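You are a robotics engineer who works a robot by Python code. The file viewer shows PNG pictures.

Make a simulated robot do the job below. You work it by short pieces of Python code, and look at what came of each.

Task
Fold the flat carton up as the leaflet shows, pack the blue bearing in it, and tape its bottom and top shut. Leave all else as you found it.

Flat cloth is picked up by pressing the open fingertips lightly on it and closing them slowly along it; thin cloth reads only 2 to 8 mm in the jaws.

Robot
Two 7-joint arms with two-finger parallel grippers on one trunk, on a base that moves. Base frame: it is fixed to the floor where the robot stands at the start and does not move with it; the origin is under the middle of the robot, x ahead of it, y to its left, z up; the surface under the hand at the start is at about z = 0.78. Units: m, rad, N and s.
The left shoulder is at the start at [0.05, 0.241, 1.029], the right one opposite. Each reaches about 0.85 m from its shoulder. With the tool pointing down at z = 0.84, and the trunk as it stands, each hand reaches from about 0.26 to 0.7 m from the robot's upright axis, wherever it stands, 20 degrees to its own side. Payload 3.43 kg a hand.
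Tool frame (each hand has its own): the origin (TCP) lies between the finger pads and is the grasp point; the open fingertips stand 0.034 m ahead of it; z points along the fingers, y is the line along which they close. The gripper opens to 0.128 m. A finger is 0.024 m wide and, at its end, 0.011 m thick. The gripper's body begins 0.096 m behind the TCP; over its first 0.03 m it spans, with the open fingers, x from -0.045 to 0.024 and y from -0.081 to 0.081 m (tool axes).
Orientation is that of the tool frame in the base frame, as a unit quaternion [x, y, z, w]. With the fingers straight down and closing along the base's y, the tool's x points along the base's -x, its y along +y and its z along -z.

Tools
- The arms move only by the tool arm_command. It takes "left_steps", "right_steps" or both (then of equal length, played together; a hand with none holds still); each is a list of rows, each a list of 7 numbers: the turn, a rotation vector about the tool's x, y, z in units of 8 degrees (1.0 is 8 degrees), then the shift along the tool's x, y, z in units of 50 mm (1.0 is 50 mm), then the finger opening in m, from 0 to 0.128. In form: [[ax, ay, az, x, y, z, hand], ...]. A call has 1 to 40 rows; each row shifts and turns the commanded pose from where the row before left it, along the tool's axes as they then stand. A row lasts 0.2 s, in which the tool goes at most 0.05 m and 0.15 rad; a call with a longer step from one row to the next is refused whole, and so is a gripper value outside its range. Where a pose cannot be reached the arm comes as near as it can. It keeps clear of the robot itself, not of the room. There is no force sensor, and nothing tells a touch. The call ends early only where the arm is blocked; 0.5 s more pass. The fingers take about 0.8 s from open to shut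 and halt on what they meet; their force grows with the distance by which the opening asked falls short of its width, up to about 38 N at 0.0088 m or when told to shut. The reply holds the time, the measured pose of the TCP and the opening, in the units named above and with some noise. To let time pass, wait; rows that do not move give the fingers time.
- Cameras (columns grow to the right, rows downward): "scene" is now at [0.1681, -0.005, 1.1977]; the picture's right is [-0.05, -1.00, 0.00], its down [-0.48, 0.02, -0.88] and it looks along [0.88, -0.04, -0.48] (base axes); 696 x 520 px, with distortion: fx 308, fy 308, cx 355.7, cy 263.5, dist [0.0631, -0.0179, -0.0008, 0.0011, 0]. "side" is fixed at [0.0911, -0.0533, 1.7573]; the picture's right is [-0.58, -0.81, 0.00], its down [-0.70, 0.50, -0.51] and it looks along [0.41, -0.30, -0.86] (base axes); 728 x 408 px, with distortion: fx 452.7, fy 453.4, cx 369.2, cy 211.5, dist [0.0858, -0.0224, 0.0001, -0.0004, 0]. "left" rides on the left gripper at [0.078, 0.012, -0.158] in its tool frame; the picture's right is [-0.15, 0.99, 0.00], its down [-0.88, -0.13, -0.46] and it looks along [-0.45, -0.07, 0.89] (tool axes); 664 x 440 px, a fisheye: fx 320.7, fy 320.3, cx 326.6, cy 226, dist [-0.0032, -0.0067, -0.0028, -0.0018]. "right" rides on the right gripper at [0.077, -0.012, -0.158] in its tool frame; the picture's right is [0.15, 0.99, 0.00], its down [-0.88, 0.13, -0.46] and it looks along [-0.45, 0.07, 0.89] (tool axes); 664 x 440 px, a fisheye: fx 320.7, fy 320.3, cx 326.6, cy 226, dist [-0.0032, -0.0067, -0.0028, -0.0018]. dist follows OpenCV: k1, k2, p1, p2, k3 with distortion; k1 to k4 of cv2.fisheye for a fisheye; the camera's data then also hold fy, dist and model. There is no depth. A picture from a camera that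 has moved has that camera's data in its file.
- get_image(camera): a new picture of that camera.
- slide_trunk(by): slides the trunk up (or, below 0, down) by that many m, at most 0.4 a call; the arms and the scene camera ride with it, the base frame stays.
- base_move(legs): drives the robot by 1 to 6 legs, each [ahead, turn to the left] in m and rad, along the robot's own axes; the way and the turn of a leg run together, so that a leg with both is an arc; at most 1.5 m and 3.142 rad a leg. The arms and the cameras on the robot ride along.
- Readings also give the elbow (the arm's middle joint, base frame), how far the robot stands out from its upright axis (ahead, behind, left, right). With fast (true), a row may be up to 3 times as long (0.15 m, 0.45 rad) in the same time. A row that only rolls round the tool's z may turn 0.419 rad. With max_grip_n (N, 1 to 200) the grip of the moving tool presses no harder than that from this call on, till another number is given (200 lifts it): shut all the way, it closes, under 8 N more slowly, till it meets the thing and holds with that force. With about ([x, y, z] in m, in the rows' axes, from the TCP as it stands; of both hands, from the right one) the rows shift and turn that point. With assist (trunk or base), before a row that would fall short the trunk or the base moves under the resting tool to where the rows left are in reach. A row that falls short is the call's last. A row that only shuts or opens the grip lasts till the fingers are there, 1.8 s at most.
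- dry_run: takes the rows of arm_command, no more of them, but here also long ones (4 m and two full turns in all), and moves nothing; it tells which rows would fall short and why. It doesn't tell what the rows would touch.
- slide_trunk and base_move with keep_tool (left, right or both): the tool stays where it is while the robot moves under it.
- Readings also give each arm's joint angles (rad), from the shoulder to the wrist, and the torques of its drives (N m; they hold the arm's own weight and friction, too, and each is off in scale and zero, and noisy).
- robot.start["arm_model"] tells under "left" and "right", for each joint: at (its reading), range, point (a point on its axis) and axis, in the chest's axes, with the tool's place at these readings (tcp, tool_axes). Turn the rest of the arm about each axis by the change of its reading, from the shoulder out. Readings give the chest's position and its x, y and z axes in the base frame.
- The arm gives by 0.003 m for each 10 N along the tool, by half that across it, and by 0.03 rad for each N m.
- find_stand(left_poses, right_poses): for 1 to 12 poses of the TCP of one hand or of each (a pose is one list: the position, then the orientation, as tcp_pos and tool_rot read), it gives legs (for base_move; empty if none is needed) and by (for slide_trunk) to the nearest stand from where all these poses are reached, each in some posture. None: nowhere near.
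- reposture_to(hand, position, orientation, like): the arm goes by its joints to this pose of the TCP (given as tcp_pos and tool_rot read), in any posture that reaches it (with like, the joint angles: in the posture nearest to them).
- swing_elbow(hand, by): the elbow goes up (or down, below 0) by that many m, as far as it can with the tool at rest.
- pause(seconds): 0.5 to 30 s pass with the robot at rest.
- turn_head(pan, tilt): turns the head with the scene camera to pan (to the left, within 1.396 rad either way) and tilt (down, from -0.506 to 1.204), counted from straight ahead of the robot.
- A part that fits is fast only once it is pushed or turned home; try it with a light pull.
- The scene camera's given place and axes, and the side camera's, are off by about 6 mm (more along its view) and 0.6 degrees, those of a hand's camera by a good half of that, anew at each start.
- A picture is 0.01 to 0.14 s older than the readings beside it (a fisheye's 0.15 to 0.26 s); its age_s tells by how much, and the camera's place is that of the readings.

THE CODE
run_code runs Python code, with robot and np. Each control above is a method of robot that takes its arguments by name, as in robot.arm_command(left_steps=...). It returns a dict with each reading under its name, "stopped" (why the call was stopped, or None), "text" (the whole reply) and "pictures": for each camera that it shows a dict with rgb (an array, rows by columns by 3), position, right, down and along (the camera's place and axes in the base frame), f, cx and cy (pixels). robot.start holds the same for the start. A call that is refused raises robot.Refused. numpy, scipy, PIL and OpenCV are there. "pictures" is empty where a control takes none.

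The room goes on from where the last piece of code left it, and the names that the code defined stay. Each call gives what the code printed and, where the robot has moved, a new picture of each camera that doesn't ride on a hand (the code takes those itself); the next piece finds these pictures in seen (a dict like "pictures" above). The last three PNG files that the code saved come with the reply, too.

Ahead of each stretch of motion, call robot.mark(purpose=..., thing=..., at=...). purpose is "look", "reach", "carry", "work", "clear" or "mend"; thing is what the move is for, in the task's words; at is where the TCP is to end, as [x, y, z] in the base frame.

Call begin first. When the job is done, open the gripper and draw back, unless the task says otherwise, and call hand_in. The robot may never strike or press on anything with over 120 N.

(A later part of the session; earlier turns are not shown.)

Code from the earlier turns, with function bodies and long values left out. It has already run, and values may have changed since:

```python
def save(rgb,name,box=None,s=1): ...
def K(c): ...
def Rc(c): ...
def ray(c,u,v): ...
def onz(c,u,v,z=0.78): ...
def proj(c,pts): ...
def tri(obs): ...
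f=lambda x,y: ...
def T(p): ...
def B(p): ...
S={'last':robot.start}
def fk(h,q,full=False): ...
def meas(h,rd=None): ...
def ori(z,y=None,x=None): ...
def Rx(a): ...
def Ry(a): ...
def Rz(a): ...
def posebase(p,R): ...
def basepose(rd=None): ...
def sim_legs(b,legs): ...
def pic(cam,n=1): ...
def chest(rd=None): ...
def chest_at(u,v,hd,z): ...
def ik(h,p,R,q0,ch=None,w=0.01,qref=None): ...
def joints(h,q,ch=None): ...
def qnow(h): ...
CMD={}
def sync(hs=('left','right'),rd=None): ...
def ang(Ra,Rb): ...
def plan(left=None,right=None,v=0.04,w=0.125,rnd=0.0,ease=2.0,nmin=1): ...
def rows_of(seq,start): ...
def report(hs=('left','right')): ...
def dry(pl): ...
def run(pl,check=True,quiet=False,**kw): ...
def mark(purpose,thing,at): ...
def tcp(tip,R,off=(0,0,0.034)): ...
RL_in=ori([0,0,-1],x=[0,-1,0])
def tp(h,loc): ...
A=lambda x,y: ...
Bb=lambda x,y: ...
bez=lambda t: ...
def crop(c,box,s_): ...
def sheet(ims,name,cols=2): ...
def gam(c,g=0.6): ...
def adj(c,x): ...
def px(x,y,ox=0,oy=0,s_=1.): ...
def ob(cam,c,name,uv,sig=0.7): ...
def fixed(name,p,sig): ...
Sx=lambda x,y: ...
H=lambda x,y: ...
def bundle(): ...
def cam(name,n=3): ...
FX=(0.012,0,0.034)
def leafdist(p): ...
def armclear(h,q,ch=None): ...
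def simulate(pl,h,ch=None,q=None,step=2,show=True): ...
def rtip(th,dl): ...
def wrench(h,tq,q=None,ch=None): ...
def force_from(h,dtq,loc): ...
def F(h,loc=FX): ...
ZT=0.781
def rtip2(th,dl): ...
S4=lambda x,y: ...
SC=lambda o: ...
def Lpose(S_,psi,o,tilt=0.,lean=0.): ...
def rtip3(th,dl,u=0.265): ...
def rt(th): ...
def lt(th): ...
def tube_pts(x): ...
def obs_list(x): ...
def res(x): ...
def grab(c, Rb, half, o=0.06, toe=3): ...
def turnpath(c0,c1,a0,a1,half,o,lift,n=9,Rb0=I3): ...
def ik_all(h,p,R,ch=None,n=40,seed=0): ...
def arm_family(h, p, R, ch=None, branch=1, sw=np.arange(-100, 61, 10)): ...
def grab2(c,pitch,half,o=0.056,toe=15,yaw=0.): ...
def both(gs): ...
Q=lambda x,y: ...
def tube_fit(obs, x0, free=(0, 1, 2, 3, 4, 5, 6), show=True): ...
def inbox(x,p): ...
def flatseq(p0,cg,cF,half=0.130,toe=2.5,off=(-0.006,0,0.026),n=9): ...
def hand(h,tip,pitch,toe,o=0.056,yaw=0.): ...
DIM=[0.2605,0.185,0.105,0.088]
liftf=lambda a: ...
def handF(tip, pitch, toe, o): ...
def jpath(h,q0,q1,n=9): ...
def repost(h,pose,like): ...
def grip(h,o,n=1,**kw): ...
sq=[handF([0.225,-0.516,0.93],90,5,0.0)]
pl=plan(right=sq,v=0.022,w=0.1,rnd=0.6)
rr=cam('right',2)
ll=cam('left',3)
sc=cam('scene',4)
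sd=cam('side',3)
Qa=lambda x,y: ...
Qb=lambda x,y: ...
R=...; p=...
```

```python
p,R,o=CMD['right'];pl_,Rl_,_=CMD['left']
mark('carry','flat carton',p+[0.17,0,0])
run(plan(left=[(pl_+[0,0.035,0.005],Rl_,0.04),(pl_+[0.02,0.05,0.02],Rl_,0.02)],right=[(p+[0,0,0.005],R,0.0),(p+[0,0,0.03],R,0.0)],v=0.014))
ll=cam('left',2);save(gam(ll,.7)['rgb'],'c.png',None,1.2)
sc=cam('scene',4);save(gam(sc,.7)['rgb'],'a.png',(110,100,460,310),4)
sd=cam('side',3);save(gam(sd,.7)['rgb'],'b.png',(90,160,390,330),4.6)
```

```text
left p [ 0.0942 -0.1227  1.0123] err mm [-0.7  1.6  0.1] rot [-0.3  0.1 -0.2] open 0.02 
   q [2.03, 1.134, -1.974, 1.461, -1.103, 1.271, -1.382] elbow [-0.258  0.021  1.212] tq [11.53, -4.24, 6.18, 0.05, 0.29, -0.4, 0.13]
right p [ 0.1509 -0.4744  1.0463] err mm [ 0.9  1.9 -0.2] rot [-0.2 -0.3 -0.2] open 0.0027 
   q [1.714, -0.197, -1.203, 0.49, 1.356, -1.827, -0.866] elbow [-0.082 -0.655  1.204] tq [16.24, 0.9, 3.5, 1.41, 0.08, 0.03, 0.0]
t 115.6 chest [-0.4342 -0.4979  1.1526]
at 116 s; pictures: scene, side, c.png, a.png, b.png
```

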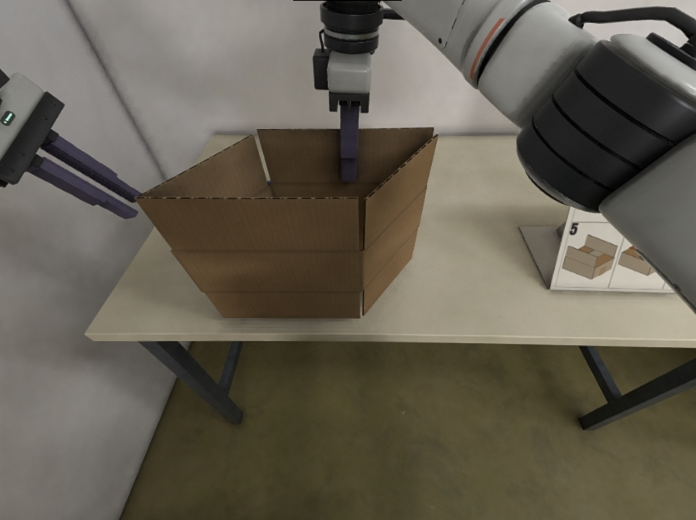

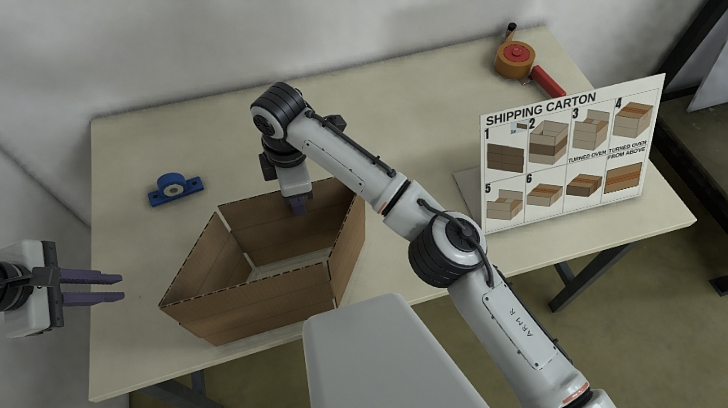

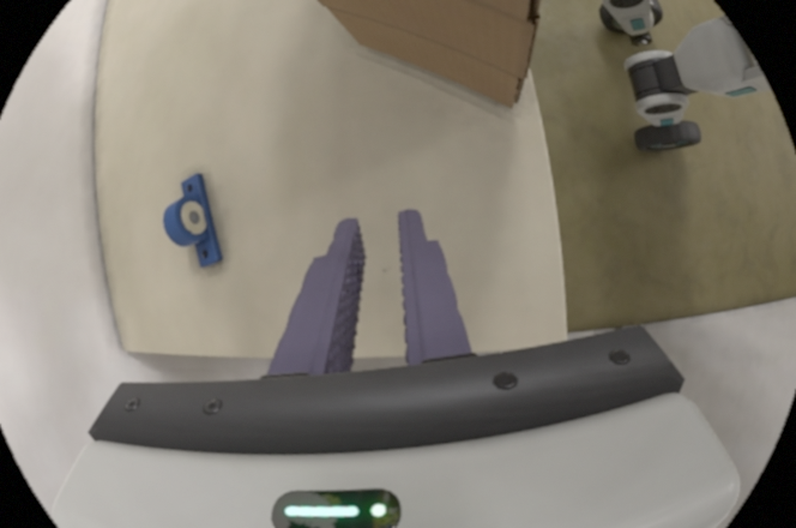

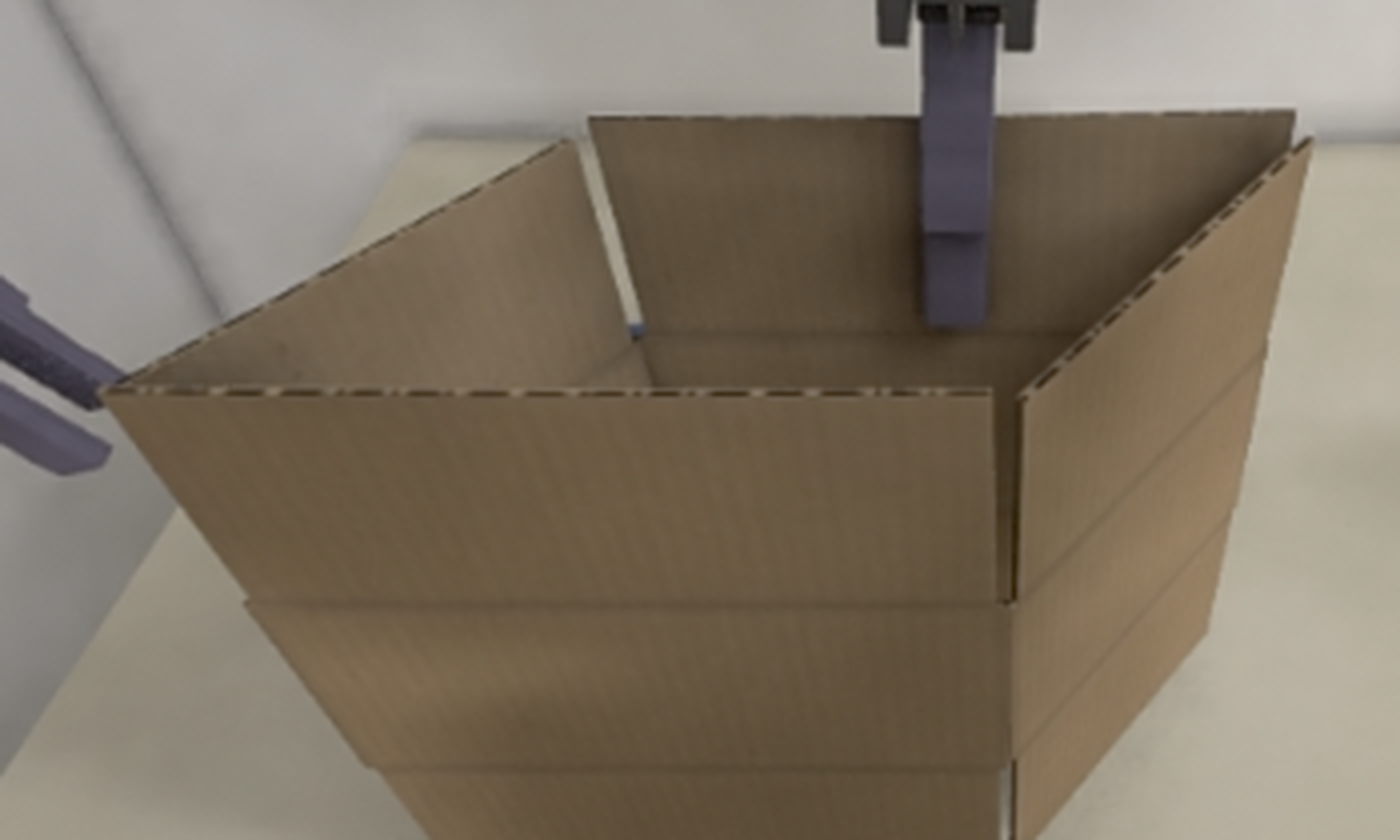

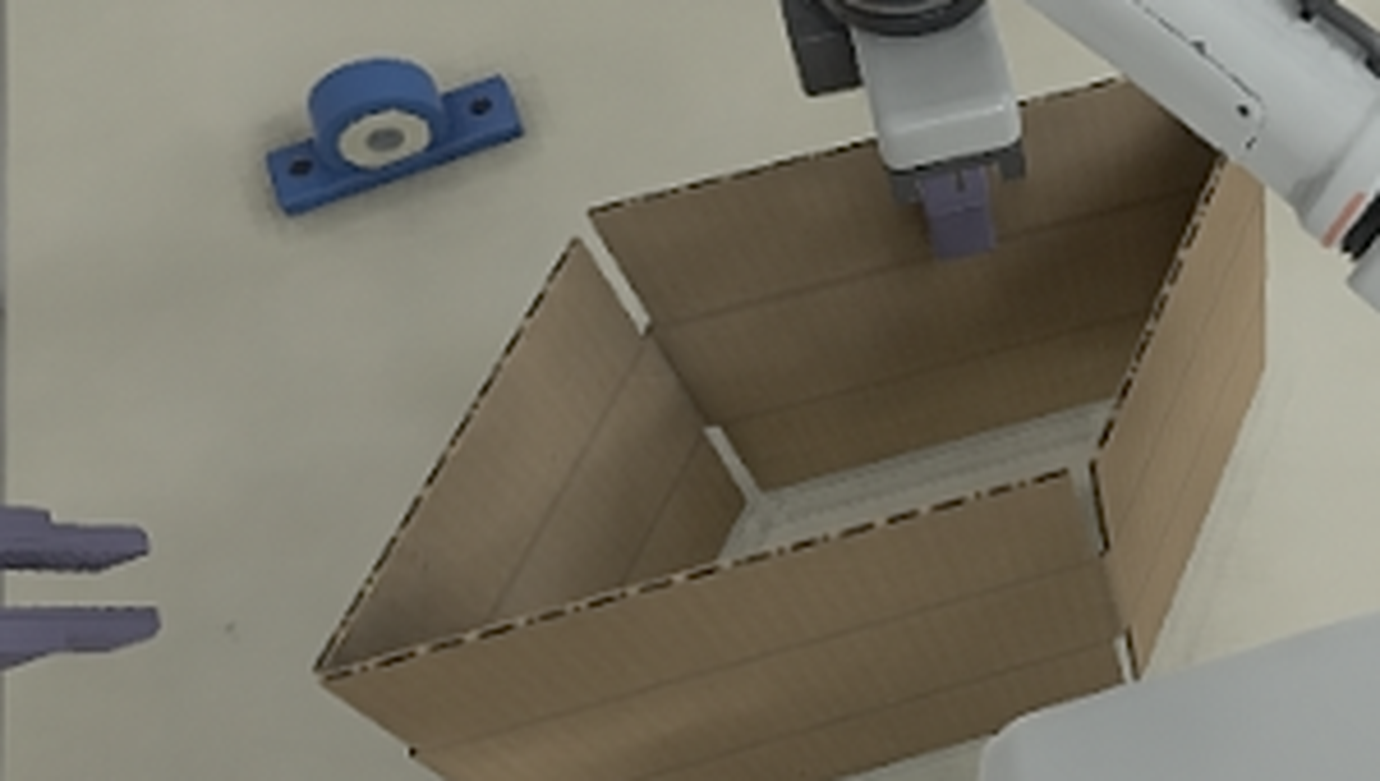

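```python
S['last']=robot.base_move(legs=[[0.17,0.0]]);sync();CMD['right']=(CMD['right'][0],CMD['right'][1],0.0);report();print(basepose())
sc=cam('scene',4);save(gam(sc,.7)['rgb'],'a.png',(110,100,460,330),4)
rr=cam('right',2);save(gam(rr,.7)['rgb'],'c.png',None,1.4)
```

```text
left p [ 0.2724 -0.1199  1.0108] err mm [0. 0. 0.] rot [0. 0. 0.] open 0.02 
   q [2.03, 1.133, -1.976, 1.459, -1.101, 1.272, -1.382] elbow [-0.079  0.024  1.21 ] tq [10.99, -4.24, 6.27, -0.69, 0.42, -0.17, 0.12]
right p [ 0.3287 -0.4693  1.0443] err mm [0. 0. 0.] rot [0. 0. 0.] open 0.0027 
   q [1.719, -0.209, -1.203, 0.463, 1.356, -1.831, -0.88] elbow [ 0.092 -0.648  1.205] tq [16.79, 0.35, 3.71, 1.24, 0.23, -0.11, -0.06]
t 116.9 chest [-0.2561 -0.4936  1.1524]
[-0.2589 -0.4963  0.0161]
at 117 s; pictures: scene, side, a.png, c.png
```

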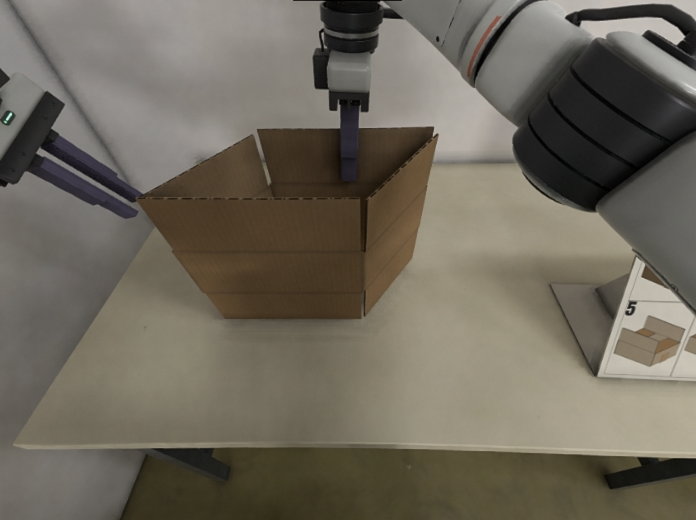

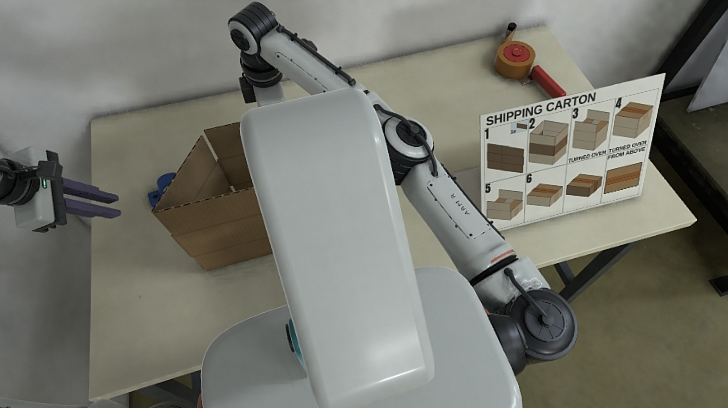

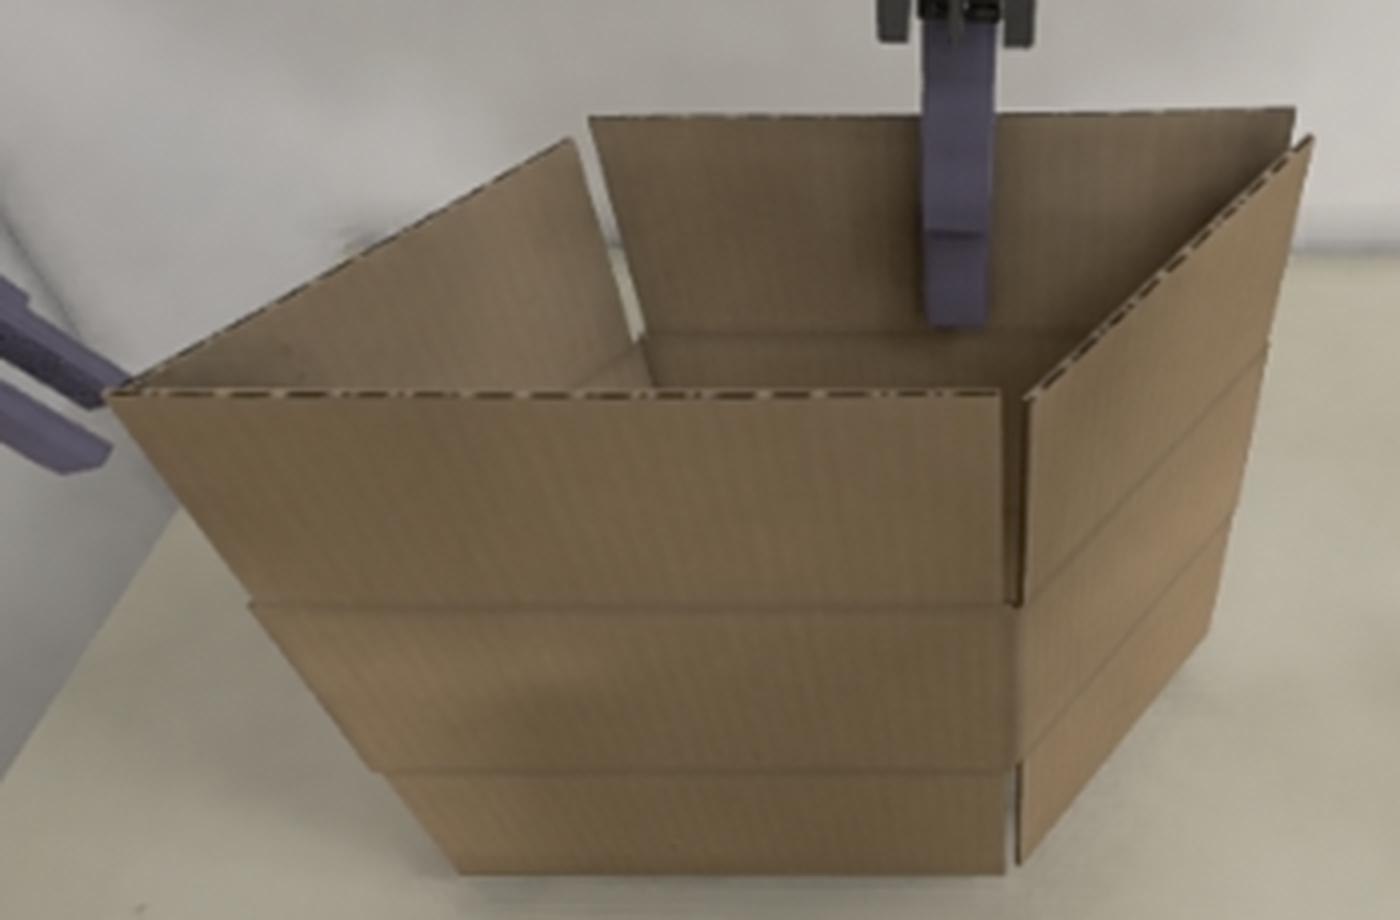

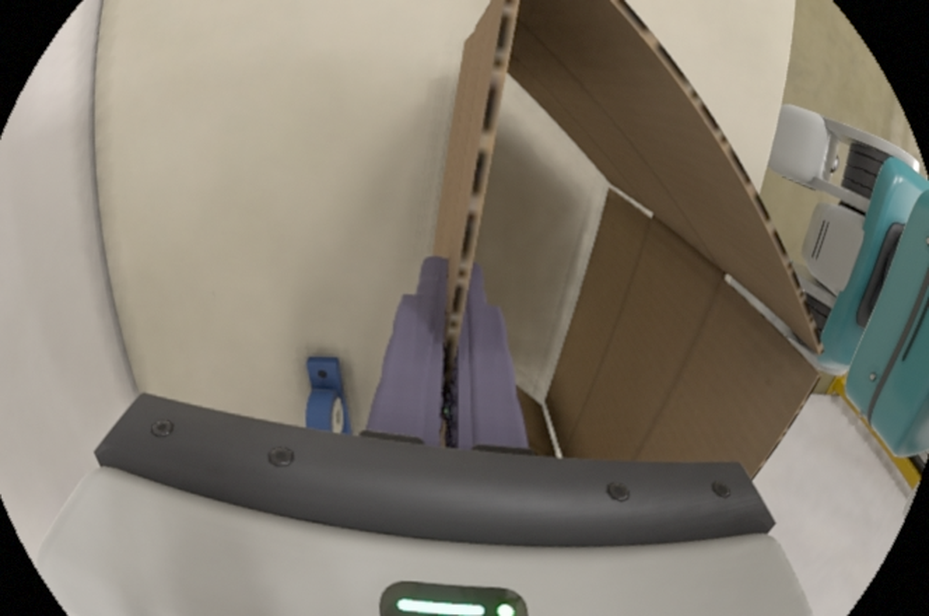

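```python
Qa=lambda x,y:px(x,y,110,100,4)
obs0=[(sc,(-2,1,-1),Qa(104,397)),(sc,(-2,-1,-1),Qa(1000,394)),(sc,(-2,1,1),Qa(589,118)),(sc,(-1,1,-1),Qa(248,604)),(sc,(-1,-1,-1),Qa(1018,605)),(sc,(1,1,-1),Qa(372,770)),(sc,(1,-1,-1),Qa(1018,764)),(sc,(2,1,-1),Qa(460,875)),(sc,(2,-1,-1),Qa(1005,875)),(sc,(-1,-1,1),Qa(1268,345)),(sc,(1,-1,1),Qa(1233,515)),(sc,(-1,1,1),Qa(643,337))]
x=tube_fit(obs0,[0.25,-0.43,0.94,0,np.pi/2,0,-0.5]+DIM)
pt,*_=tube_pts(x)
for n,k in(('FL',(-.05,.13,.0925)),('FR',(-.05,-.13,.0925)),('NL',(-.05,.13,-.0925)),('NR',(-.05,-.13,-.0925)),('NLbot',(.14,.13,-.0925)),('FRbot',(.14,-.13,.0925))): print(n,pt(*k))
```

```text
c [ 0.2531 -0.4183  0.9448] rot [-1.1753 87.5585 -0.4481] shear -34.90762982116851 dims [0.2605 0.185  0.105  0.088 ] res [ 0.4 -0.2  0.2  0.8  1.7  0.3 -0.3 -0.2 -1.1 -0.8  0.4  1.  -1.3  2.  -0.1  1.  -0.4  0.5  0.3 -5.7 -0.3 -2.2  0.2 -2.6]
FL [ 0.3262 -0.3397  0.9965]
FR [ 0.3282 -0.5996  1.0013]
NL [ 0.1738 -0.2351  0.9881]
NR [ 0.1758 -0.4951  0.9929]
NLbot [ 0.1819 -0.2385  0.7984]
FRbot [ 0.3363 -0.603   0.8115]
at 117 s; pictures: none, as the robot has not moved
```

```python
FLh=np.array([0.325,-0.341])
def lpush(th,gap=0.,s_=0.125,z=0.95,psi=None,toe=None):
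    t=np.deg2rad(th);d=np.array([-np.sin(t),np.cos(t)]);n=np.array([np.cos(t),np.sin(t)])
    psi=np.interp(th,[50,90,155],[-15,0,45]) if psi is None else psi
    toe=np.interp(th,[50,100,155],[22,30,52]) if toe is None else toe
    q=FLh+d*s_+n*(0.003+gap+0.011*abs(np.sin(np.deg2rad(psi-(th-90)))))
    R=Rz(psi)@Rx(-toe)@RL_in;return (tcp([q[0],q[1],z],R,FX),R,0.0)
p,R,o=CMD['right']
left=[lpush(55,0.04),lpush(55,0.004)]+[lpush(t) for t in np.arange(65,156,10.)]
pl=plan(left=left,right=[(p-[0,0,0.006],R,0.0)],v=[0.04,0.02]+[0.02]*10,w=0.11,rnd=0.5);print(len(pl['left']),dry(pl));_=simulate(pl,'left',step=4)
```

```text
19 every row is in reach
0 [ 2.02  1.1  -1.98  1.45 -1.08  1.29 -1.39] 0.0 0.0 leaf 0.774 elbow [-0.071  0.019  1.212]
4 [ 1.92  0.88 -1.97  1.41 -0.94  1.4  -1.4 ] 0.0 0.0 leaf 0.761 elbow [-0.013 -0.02   1.216]
8 [ 1.96  0.95 -1.98  1.72 -0.96  1.19 -1.04] 0.0 0.0 leaf 0.711 elbow [-0.03  -0.007  1.218]
12 [ 1.98  0.95 -2.04  1.96 -1.11  0.8  -0.51] 0.0 0.0 leaf 0.669 elbow [-0.033 -0.006  1.22 ]
16 [ 1.71  0.93 -1.84  2.12 -1.93  0.6   0.46] 0.0 0.0 leaf 0.623 elbow [-0.015 -0.012  1.175]
18 [ 1.58  0.88 -1.74  2.14 -2.26  0.67  0.79] 0.0 0.0 leaf 0.603 elbow [-0.003 -0.021  1.15 ]
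at 117 s; pictures: scene, side
```

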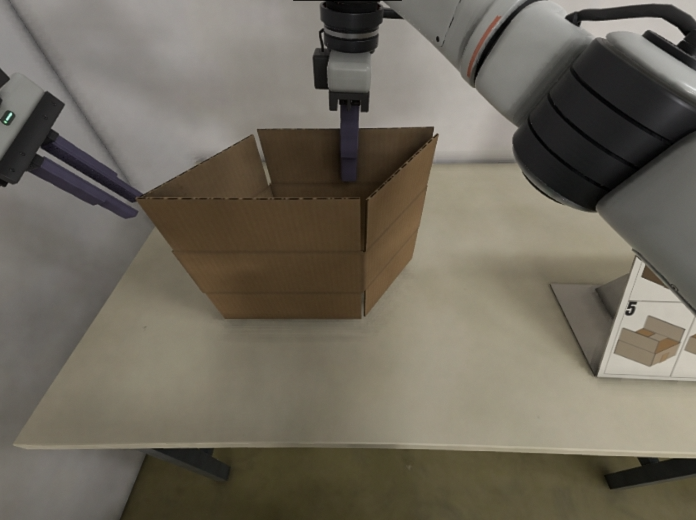

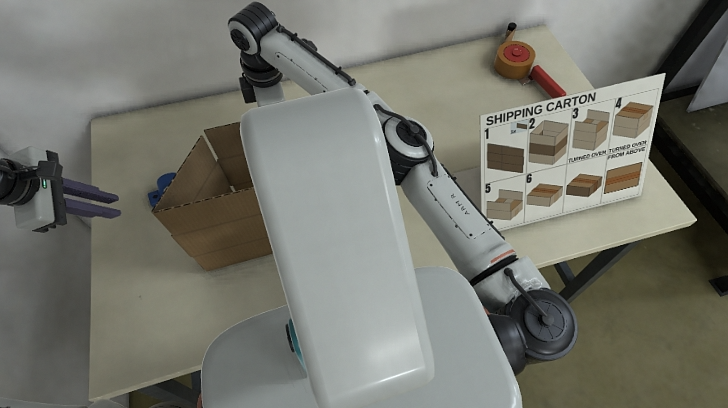

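```python
mark('work','flat carton',left[-1][0])
run(pl)
sc=cam('scene',3);save(gam(sc,.7)['rgb'],'a.png',(180,80,600,350),3.2)
rr=cam('right',2);save(gam(rr,.7)['rgb'],'c.png',None,1.4)
```

```text
left p [ 0.2323 -0.4205  0.9545] err mm [-9.6  6.8 -7. ] rot [0.8 1.4 0.2] open 0.0 
   q [1.808, 0.857, -2.009, 2.164, -2.293, 0.564, 0.948] elbow [-0.004 -0.027  1.196] tq [18.27, -4.52, 15.0, -3.92, -2.7, -3.78, 0.08]
right p [ 0.3348 -0.4819  1.045 ] err mm [  6.1 -12.6   6.7] rot [-3.  -3.2  0.4] open 0.0028 
   q [1.723, -0.197, -1.229, 0.494, 1.314, -1.826, -0.885] elbow [ 0.091 -0.649  1.201] tq [9.28, -12.82, 8.0, 4.56, 7.62, -0.79, 0.62]
t 121.1 chest [-0.2581 -0.4937  1.1504]
at 121 s; pictures: scene, side, a.png, c.png
```

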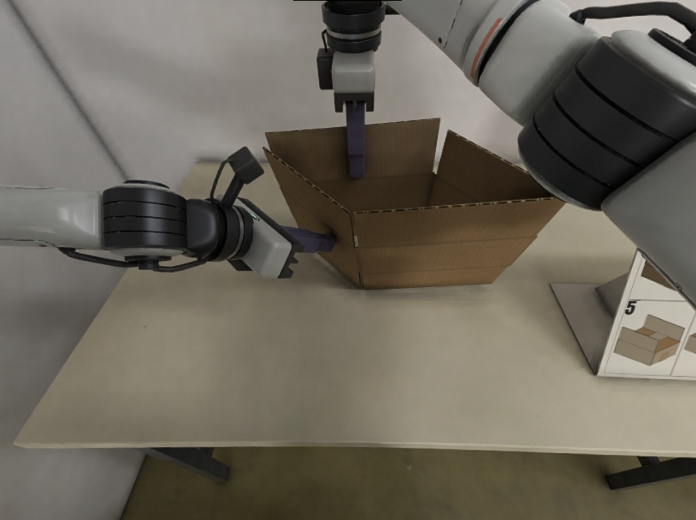

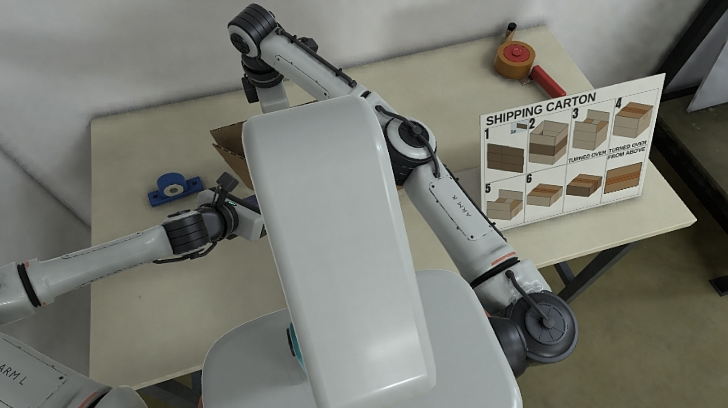

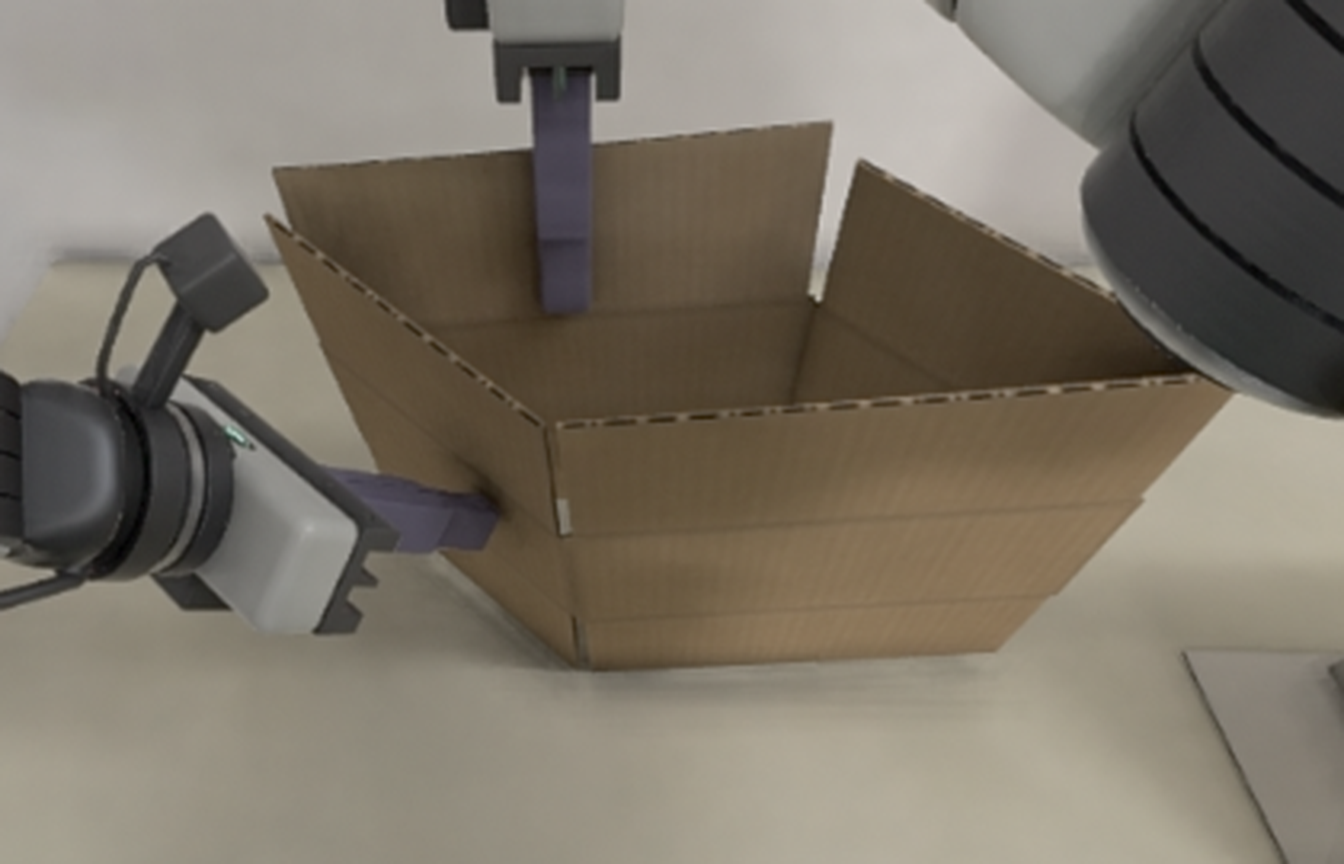

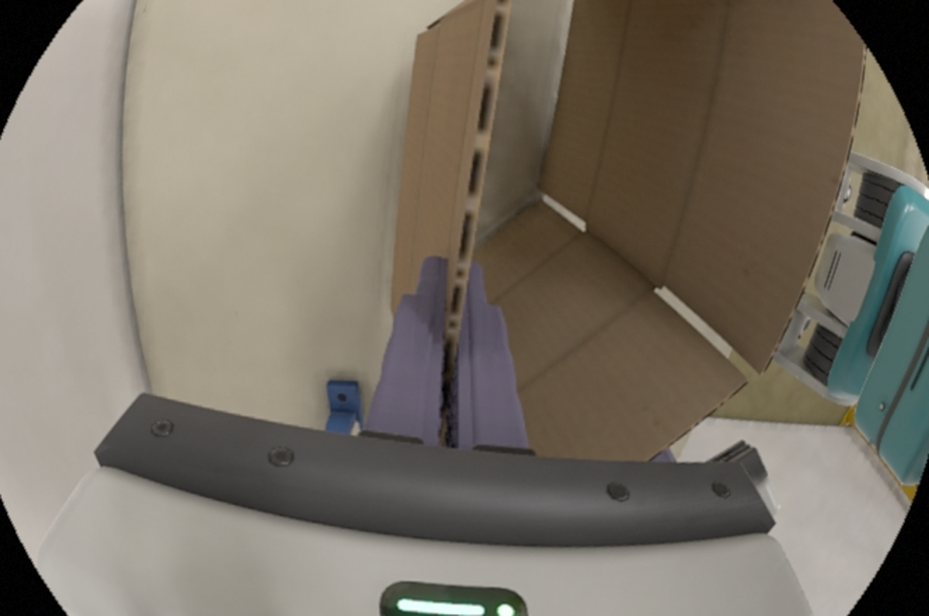

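```python
left=[lpush(t) for t in (145,135,120,105,90,78)]
mark('work','flat carton',left[-1][0])
run(plan(left=left,v=0.018,w=0.11,rnd=0.4));report(('right',))
sc=cam('scene',3);save(gam(sc,.7)['rgb'],'a.png',(130,90,520,340),3.5)
rr=cam('right',2);save(gam(rr,.7)['rgb'],'c.png',None,1.4)
```

```text
left p [ 0.2027 -0.2852  0.9758] err mm [-3.  -0.4  0.7] rot [-0.2 -0.3 -0.1] open 0.0 
   q [1.957, 0.955, -1.981, 1.709, -0.958, 1.203, -1.072] elbow [-0.033 -0.008  1.218] tq [11.98, -2.5, 5.93, 0.0, 0.37, -0.22, 0.13]
t 124.0 chest [-0.2591 -0.4937  1.151 ]
right p [ 0.3264 -0.4703  1.0406] err mm [-2.3 -1.   2.3] rot [ 0.1 -0.4 -0.2] open 0.0027 
   q [1.705, -0.195, -1.203, 0.49, 1.353, -1.824, -0.867] elbow [ 0.093 -0.649  1.197] tq [16.68, 0.09, 3.5, 1.09, 0.08, -0.03, -0.03]
t 124.0 chest [-0.2591 -0.4937  1.151 ]
at 124 s; pictures: scene, side, a.png, c.png
```

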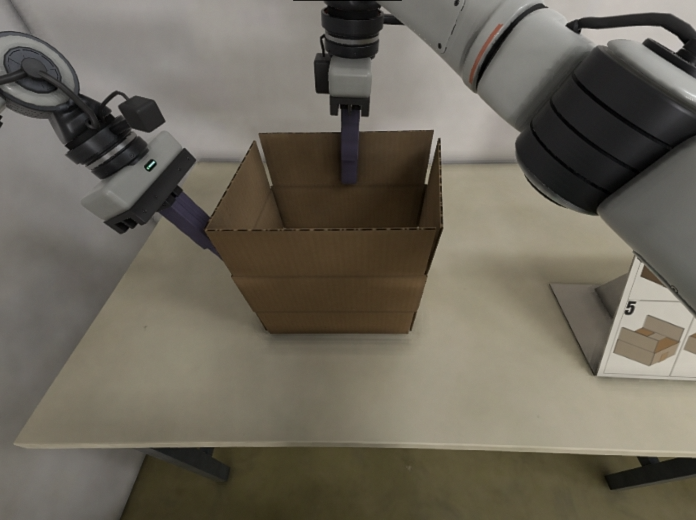

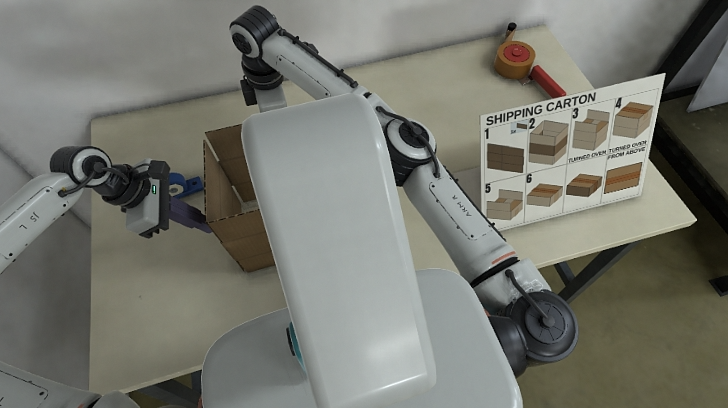

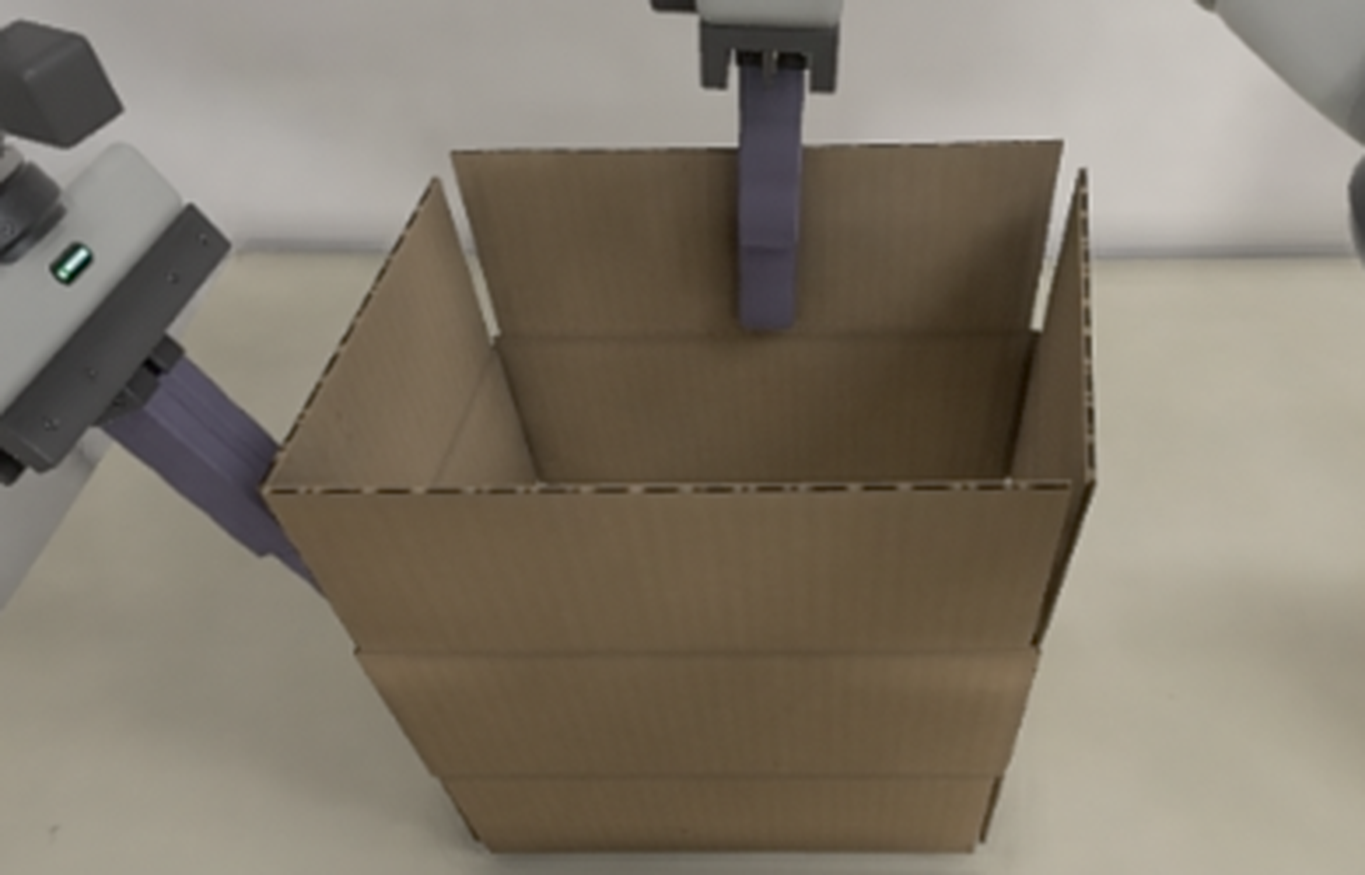

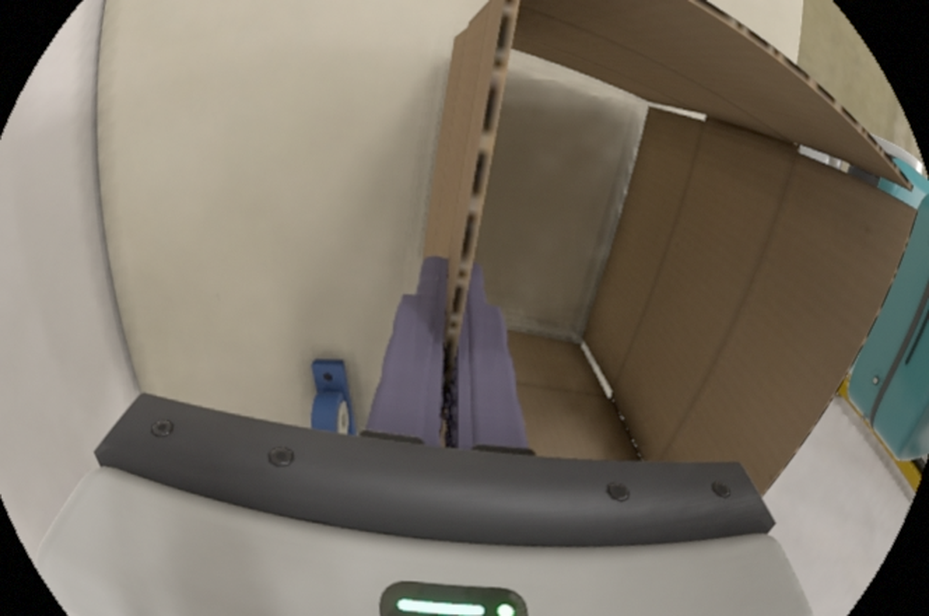

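```python
Qa=lambda x,y:px(x,y,130,90,3.5)
obs0=[(sc,(-2,1,-1),Qa(271,492)),(sc,(-2,-1,-1),Qa(1071,486)),(sc,(-1,1,-1),Qa(355,653)),(sc,(-1,-1,-1),Qa(1038,651)),(sc,(1,1,-1),Qa(433,774)),(sc,(1,-1,-1),Qa(1003,777)),(sc,(2,1,-1),Qa(490,851)),(sc,(2,-1,-1),Qa(974,851)),(sc,(-1,-1,1),Qa(1041,330)),(sc,(-1,1,1),Qa(494,335))]
x=tube_fit(obs0,[0.25,-0.43,0.94,0,np.pi/2,0,-0.1]+DIM)
pt,*_=tube_pts(x)
for n,k in(('FL',(-.05,.13,.0925)),('FR',(-.05,-.13,.0925)),('NL',(-.05,.13,-.0925)),('NR',(-.05,-.13,-.0925)),('NLbot',(.14,.13,-.0925)),('NRbot',(.14,-.13,-.0925)),('FLbot',(.14,.13,.0925)),('FRbot',(.14,-.13,.0925))): print(n,pt(*k))
p,R=meas('left');print([inbox(x,p+R@[0.012,y,0.034]) for y in(-0.01,0.01)])
ll=cam('left',3);save(gam(ll,.7)['rgb'],'c.png',None,1.6)
```

```text
c [ 0.2394 -0.4604  0.936 ] rot [-1.2677 84.8508 -0.9012] shear -6.89204823917061 dims [0.2605 0.185  0.105  0.088 ] res [-0.4  0.2  0.2  0.8  0.3 -1.   0.  -1.   0.8  0.9 -0.7 -0.   0.4  1.1 -1.   1.3 -0.6 -1.2  0.8 -1.1]
FL [ 0.326  -0.3398  0.9911]
FR [ 0.3268 -0.5997  0.9975]
NL [ 0.143  -0.3186  0.9741]
NR [ 0.1438 -0.5785  0.9805]
NLbot [ 0.1601 -0.3232  0.7849]
NRbot [ 0.1609 -0.5831  0.7913]
FLbot [ 0.3431 -0.3444  0.8019]
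FRbot [ 0.3438 -0.6043  0.8083]
[array([-0.0209,  0.1449, -0.0267]), array([-0.0227,  0.1442, -0.0467])]
at 124 s; pictures: c.png
```

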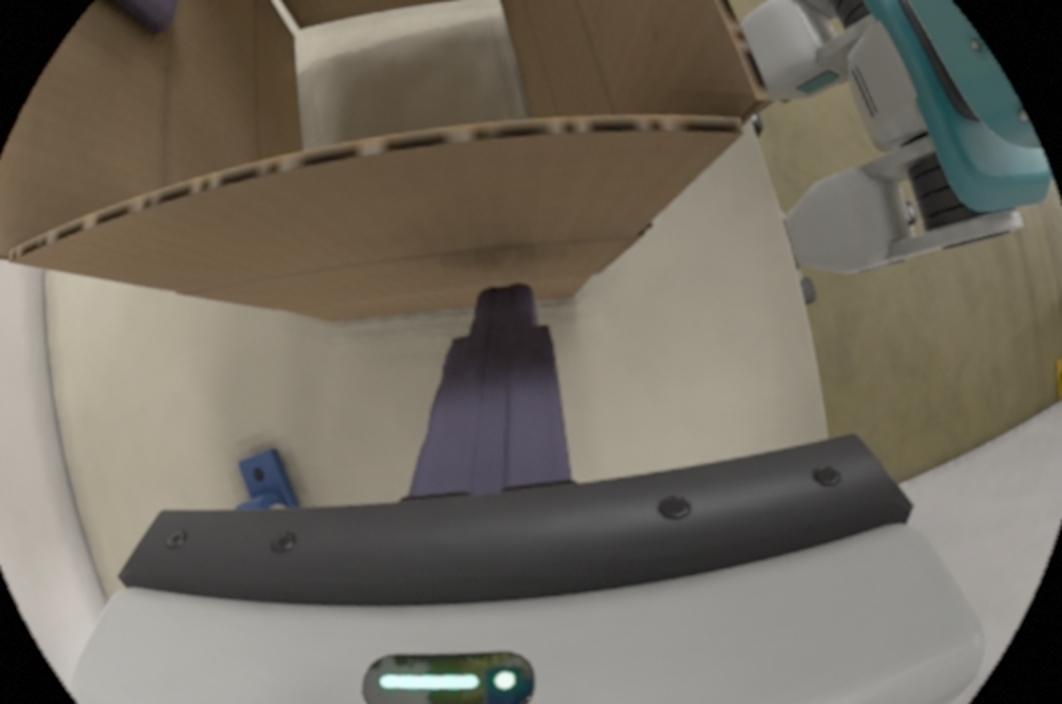

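```python
p,R,o=CMD['right'];R2=Rx(1.4)@R
p1=p+[-0.035,0.004,0.002];p2=p+[-0.027,0.004,-0.010];p3=p+[-0.019,0.004,-0.0225]
def lp_at(du,th,z,gap=0.):
    global FLh
    FLh=np.array([0.326+du,-0.3375]);return lpush(th,gap,z=z)
left=[lp_at(-0.035,91,0.95),lp_at(-0.027,91,0.944),lp_at(-0.019,91,0.938)]
mark('carry','flat carton',p3)
run(plan(left=left,right=[(p1,R2,0.0),(p2,R2,0.0),(p3,R2,0.0)],v=[0.012,0.007,0.007]))
sc=cam('scene',3);save(gam(sc,.7)['rgb'],'a.png',(130,100,520,370),3.5)
```

```text
left p [ 0.1794 -0.3091  0.9627] err mm [-2.2  0.7  0.6] rot [-0.1  0.1  0.1] open 0.0 
   q [1.976, 0.99, -2.023, 1.866, -1.004, 1.066, -0.895] elbow [-0.044  0.     1.218] tq [10.64, -2.22, 5.9, -0.08, 0.35, -0.32, 0.14]
right p [ 0.3075 -0.467   1.0184] err mm [-2.3 -1.7  2.6] rot [ 0.2 -0.1 -0.2] open 0.0027 
   q [1.611, -0.089, -1.176, 0.764, 1.353, -1.826, -0.719] elbow [ 0.101 -0.682  1.171] tq [15.22, -0.95, 4.63, 1.54, -0.03, -0.03, -0.04]
t 126.3 chest [-0.2588 -0.4943  1.1507]
at 126 s; pictures: scene, side, a.png
```

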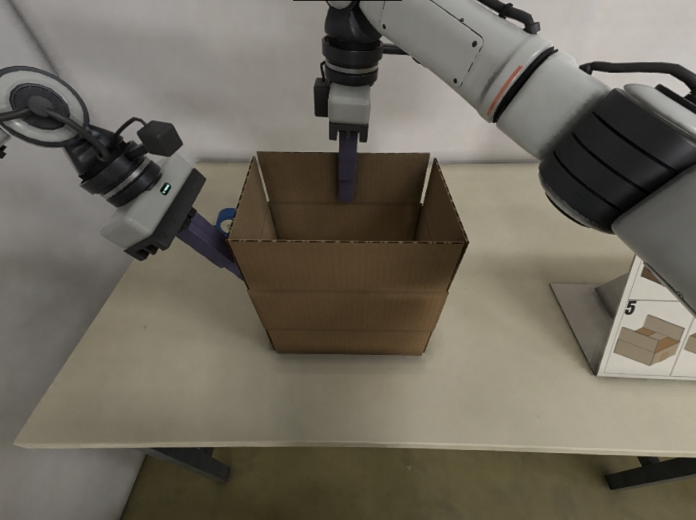

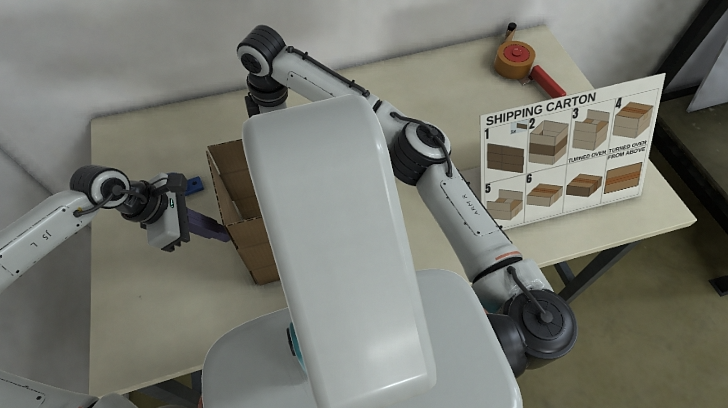

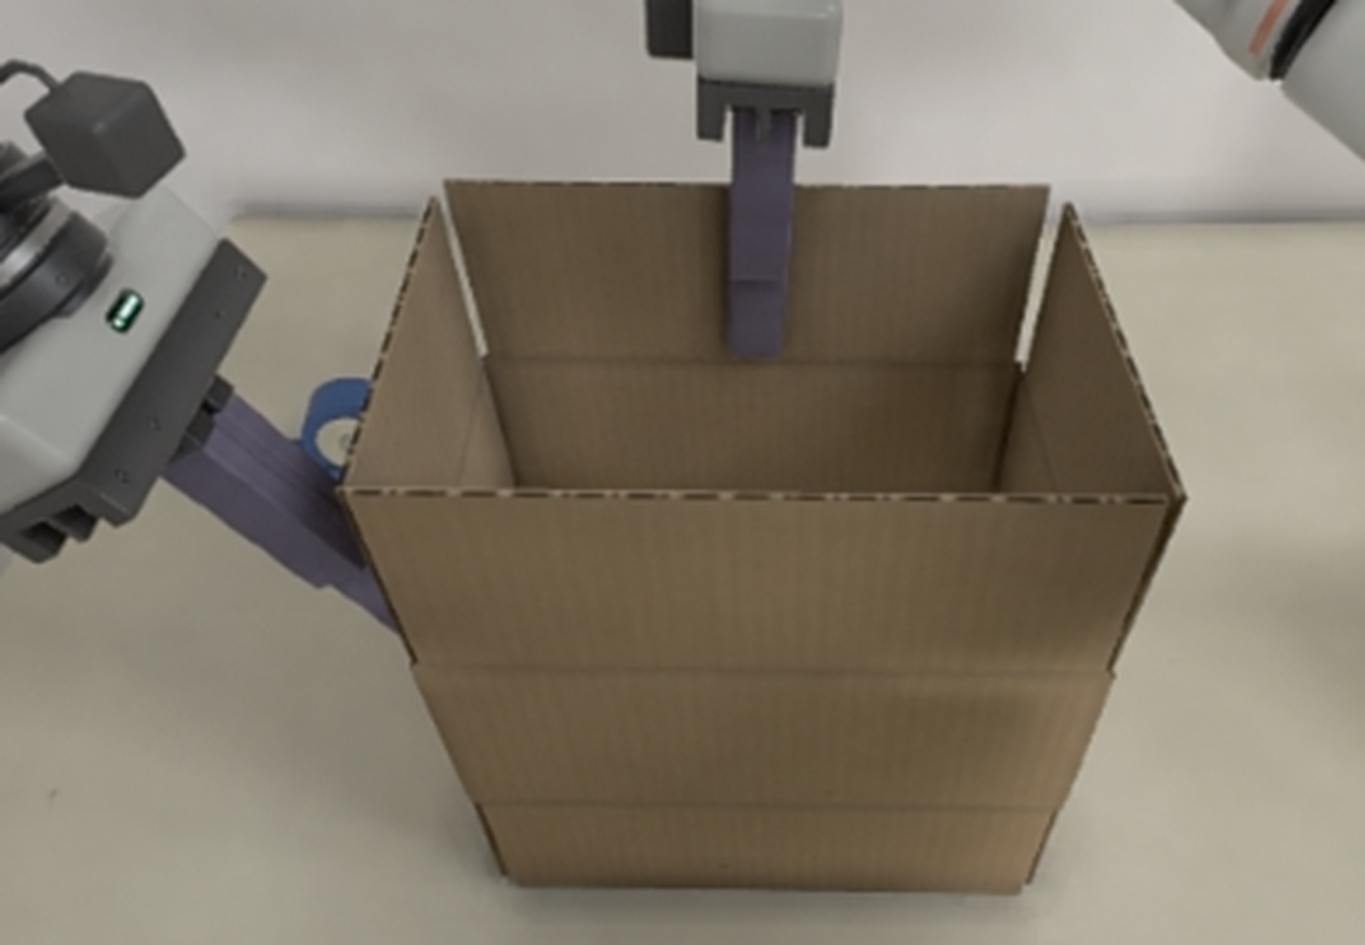

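```python
Qa=lambda x,y:px(x,y,130,100,3.5)
obs0=[(sc,(-2,1,-1),Qa(346,492)),(sc,(-2,-1,-1),Qa(1169,500)),(sc,(-1,1,-1),Qa(411,662)),(sc,(-1,-1,-1),Qa(1116,675)),(sc,(1,1,-1),Qa(475,801)),(sc,(1,-1,-1),Qa(1062,809)),(sc,(2,1,-1),Qa(514,883)),(sc,(2,-1,-1),Qa(1021,892)),(sc,(-1,-1,1),Qa(1025,364)),(sc,(-1,1,1),Qa(482,355)),(sc,(-2,1,1),Qa(445,181)),(sc,(-2,-1,1),Qa(1049,186))]
x=tube_fit(obs0,[0.25,-0.43,0.94,0,np.pi/2,0,0]+DIM)
p,R,o=CMD['right'];pl_,Rl_,_=CMD['left']
mark('clear','flat carton',p+[0,0,0.08])
run(plan(left=[(pl_+[0,0.012,0],Rl_,0.02)],right=[(p+[0,0,0.002],R,0.03)],nmin=3),quiet=True)
S['last']=robot.slide_trunk(by=0.078);sync();report()
sc=cam('scene',4);save(gam(sc,.7)['rgb'],'a.png',(190,150,510,400),4)
```

```text
c [ 0.2143 -0.4692  0.9229] rot [-0.1543 89.6923 -0.0628] shear 3.384871964808832 dims [0.2605 0.185  0.105  0.088 ] res [ 0.7  0.1 -0.4  0.6  0.2  0.  -0.4 -1.  -0.2  0.6 -0.3  0.8  1.9  2.  -0.3  1.7 -0.7 -2.1  0.4 -1.3  0.3 -0.9 -0.1 -0.5]
left p [ 0.1799 -0.2965  1.0389] err mm [0. 0. 0.] rot [0. 0. 0.] open 0.0198 
   q [1.967, 1.019, -2.021, 1.859, -1.007, 1.084, -0.929] elbow [-0.051  0.004  1.29 ] tq [11.14, -1.92, 6.51, 0.07, 0.49, -0.15, 0.16]
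right p [ 0.307  -0.4647  1.0962] err mm [0. 0. 0.] rot [0. 0. 0.] open 0.0297 
   q [1.616, -0.084, -1.199, 0.775, 1.374, -1.819, -0.712] elbow [ 0.103 -0.685  1.248] tq [16.33, 0.0, 5.01, 0.64, 0.11, -0.16, -0.09]
t 128.9 chest [-0.2586 -0.4934  1.2296]
at 129 s; pictures: scene, side, a.png
```

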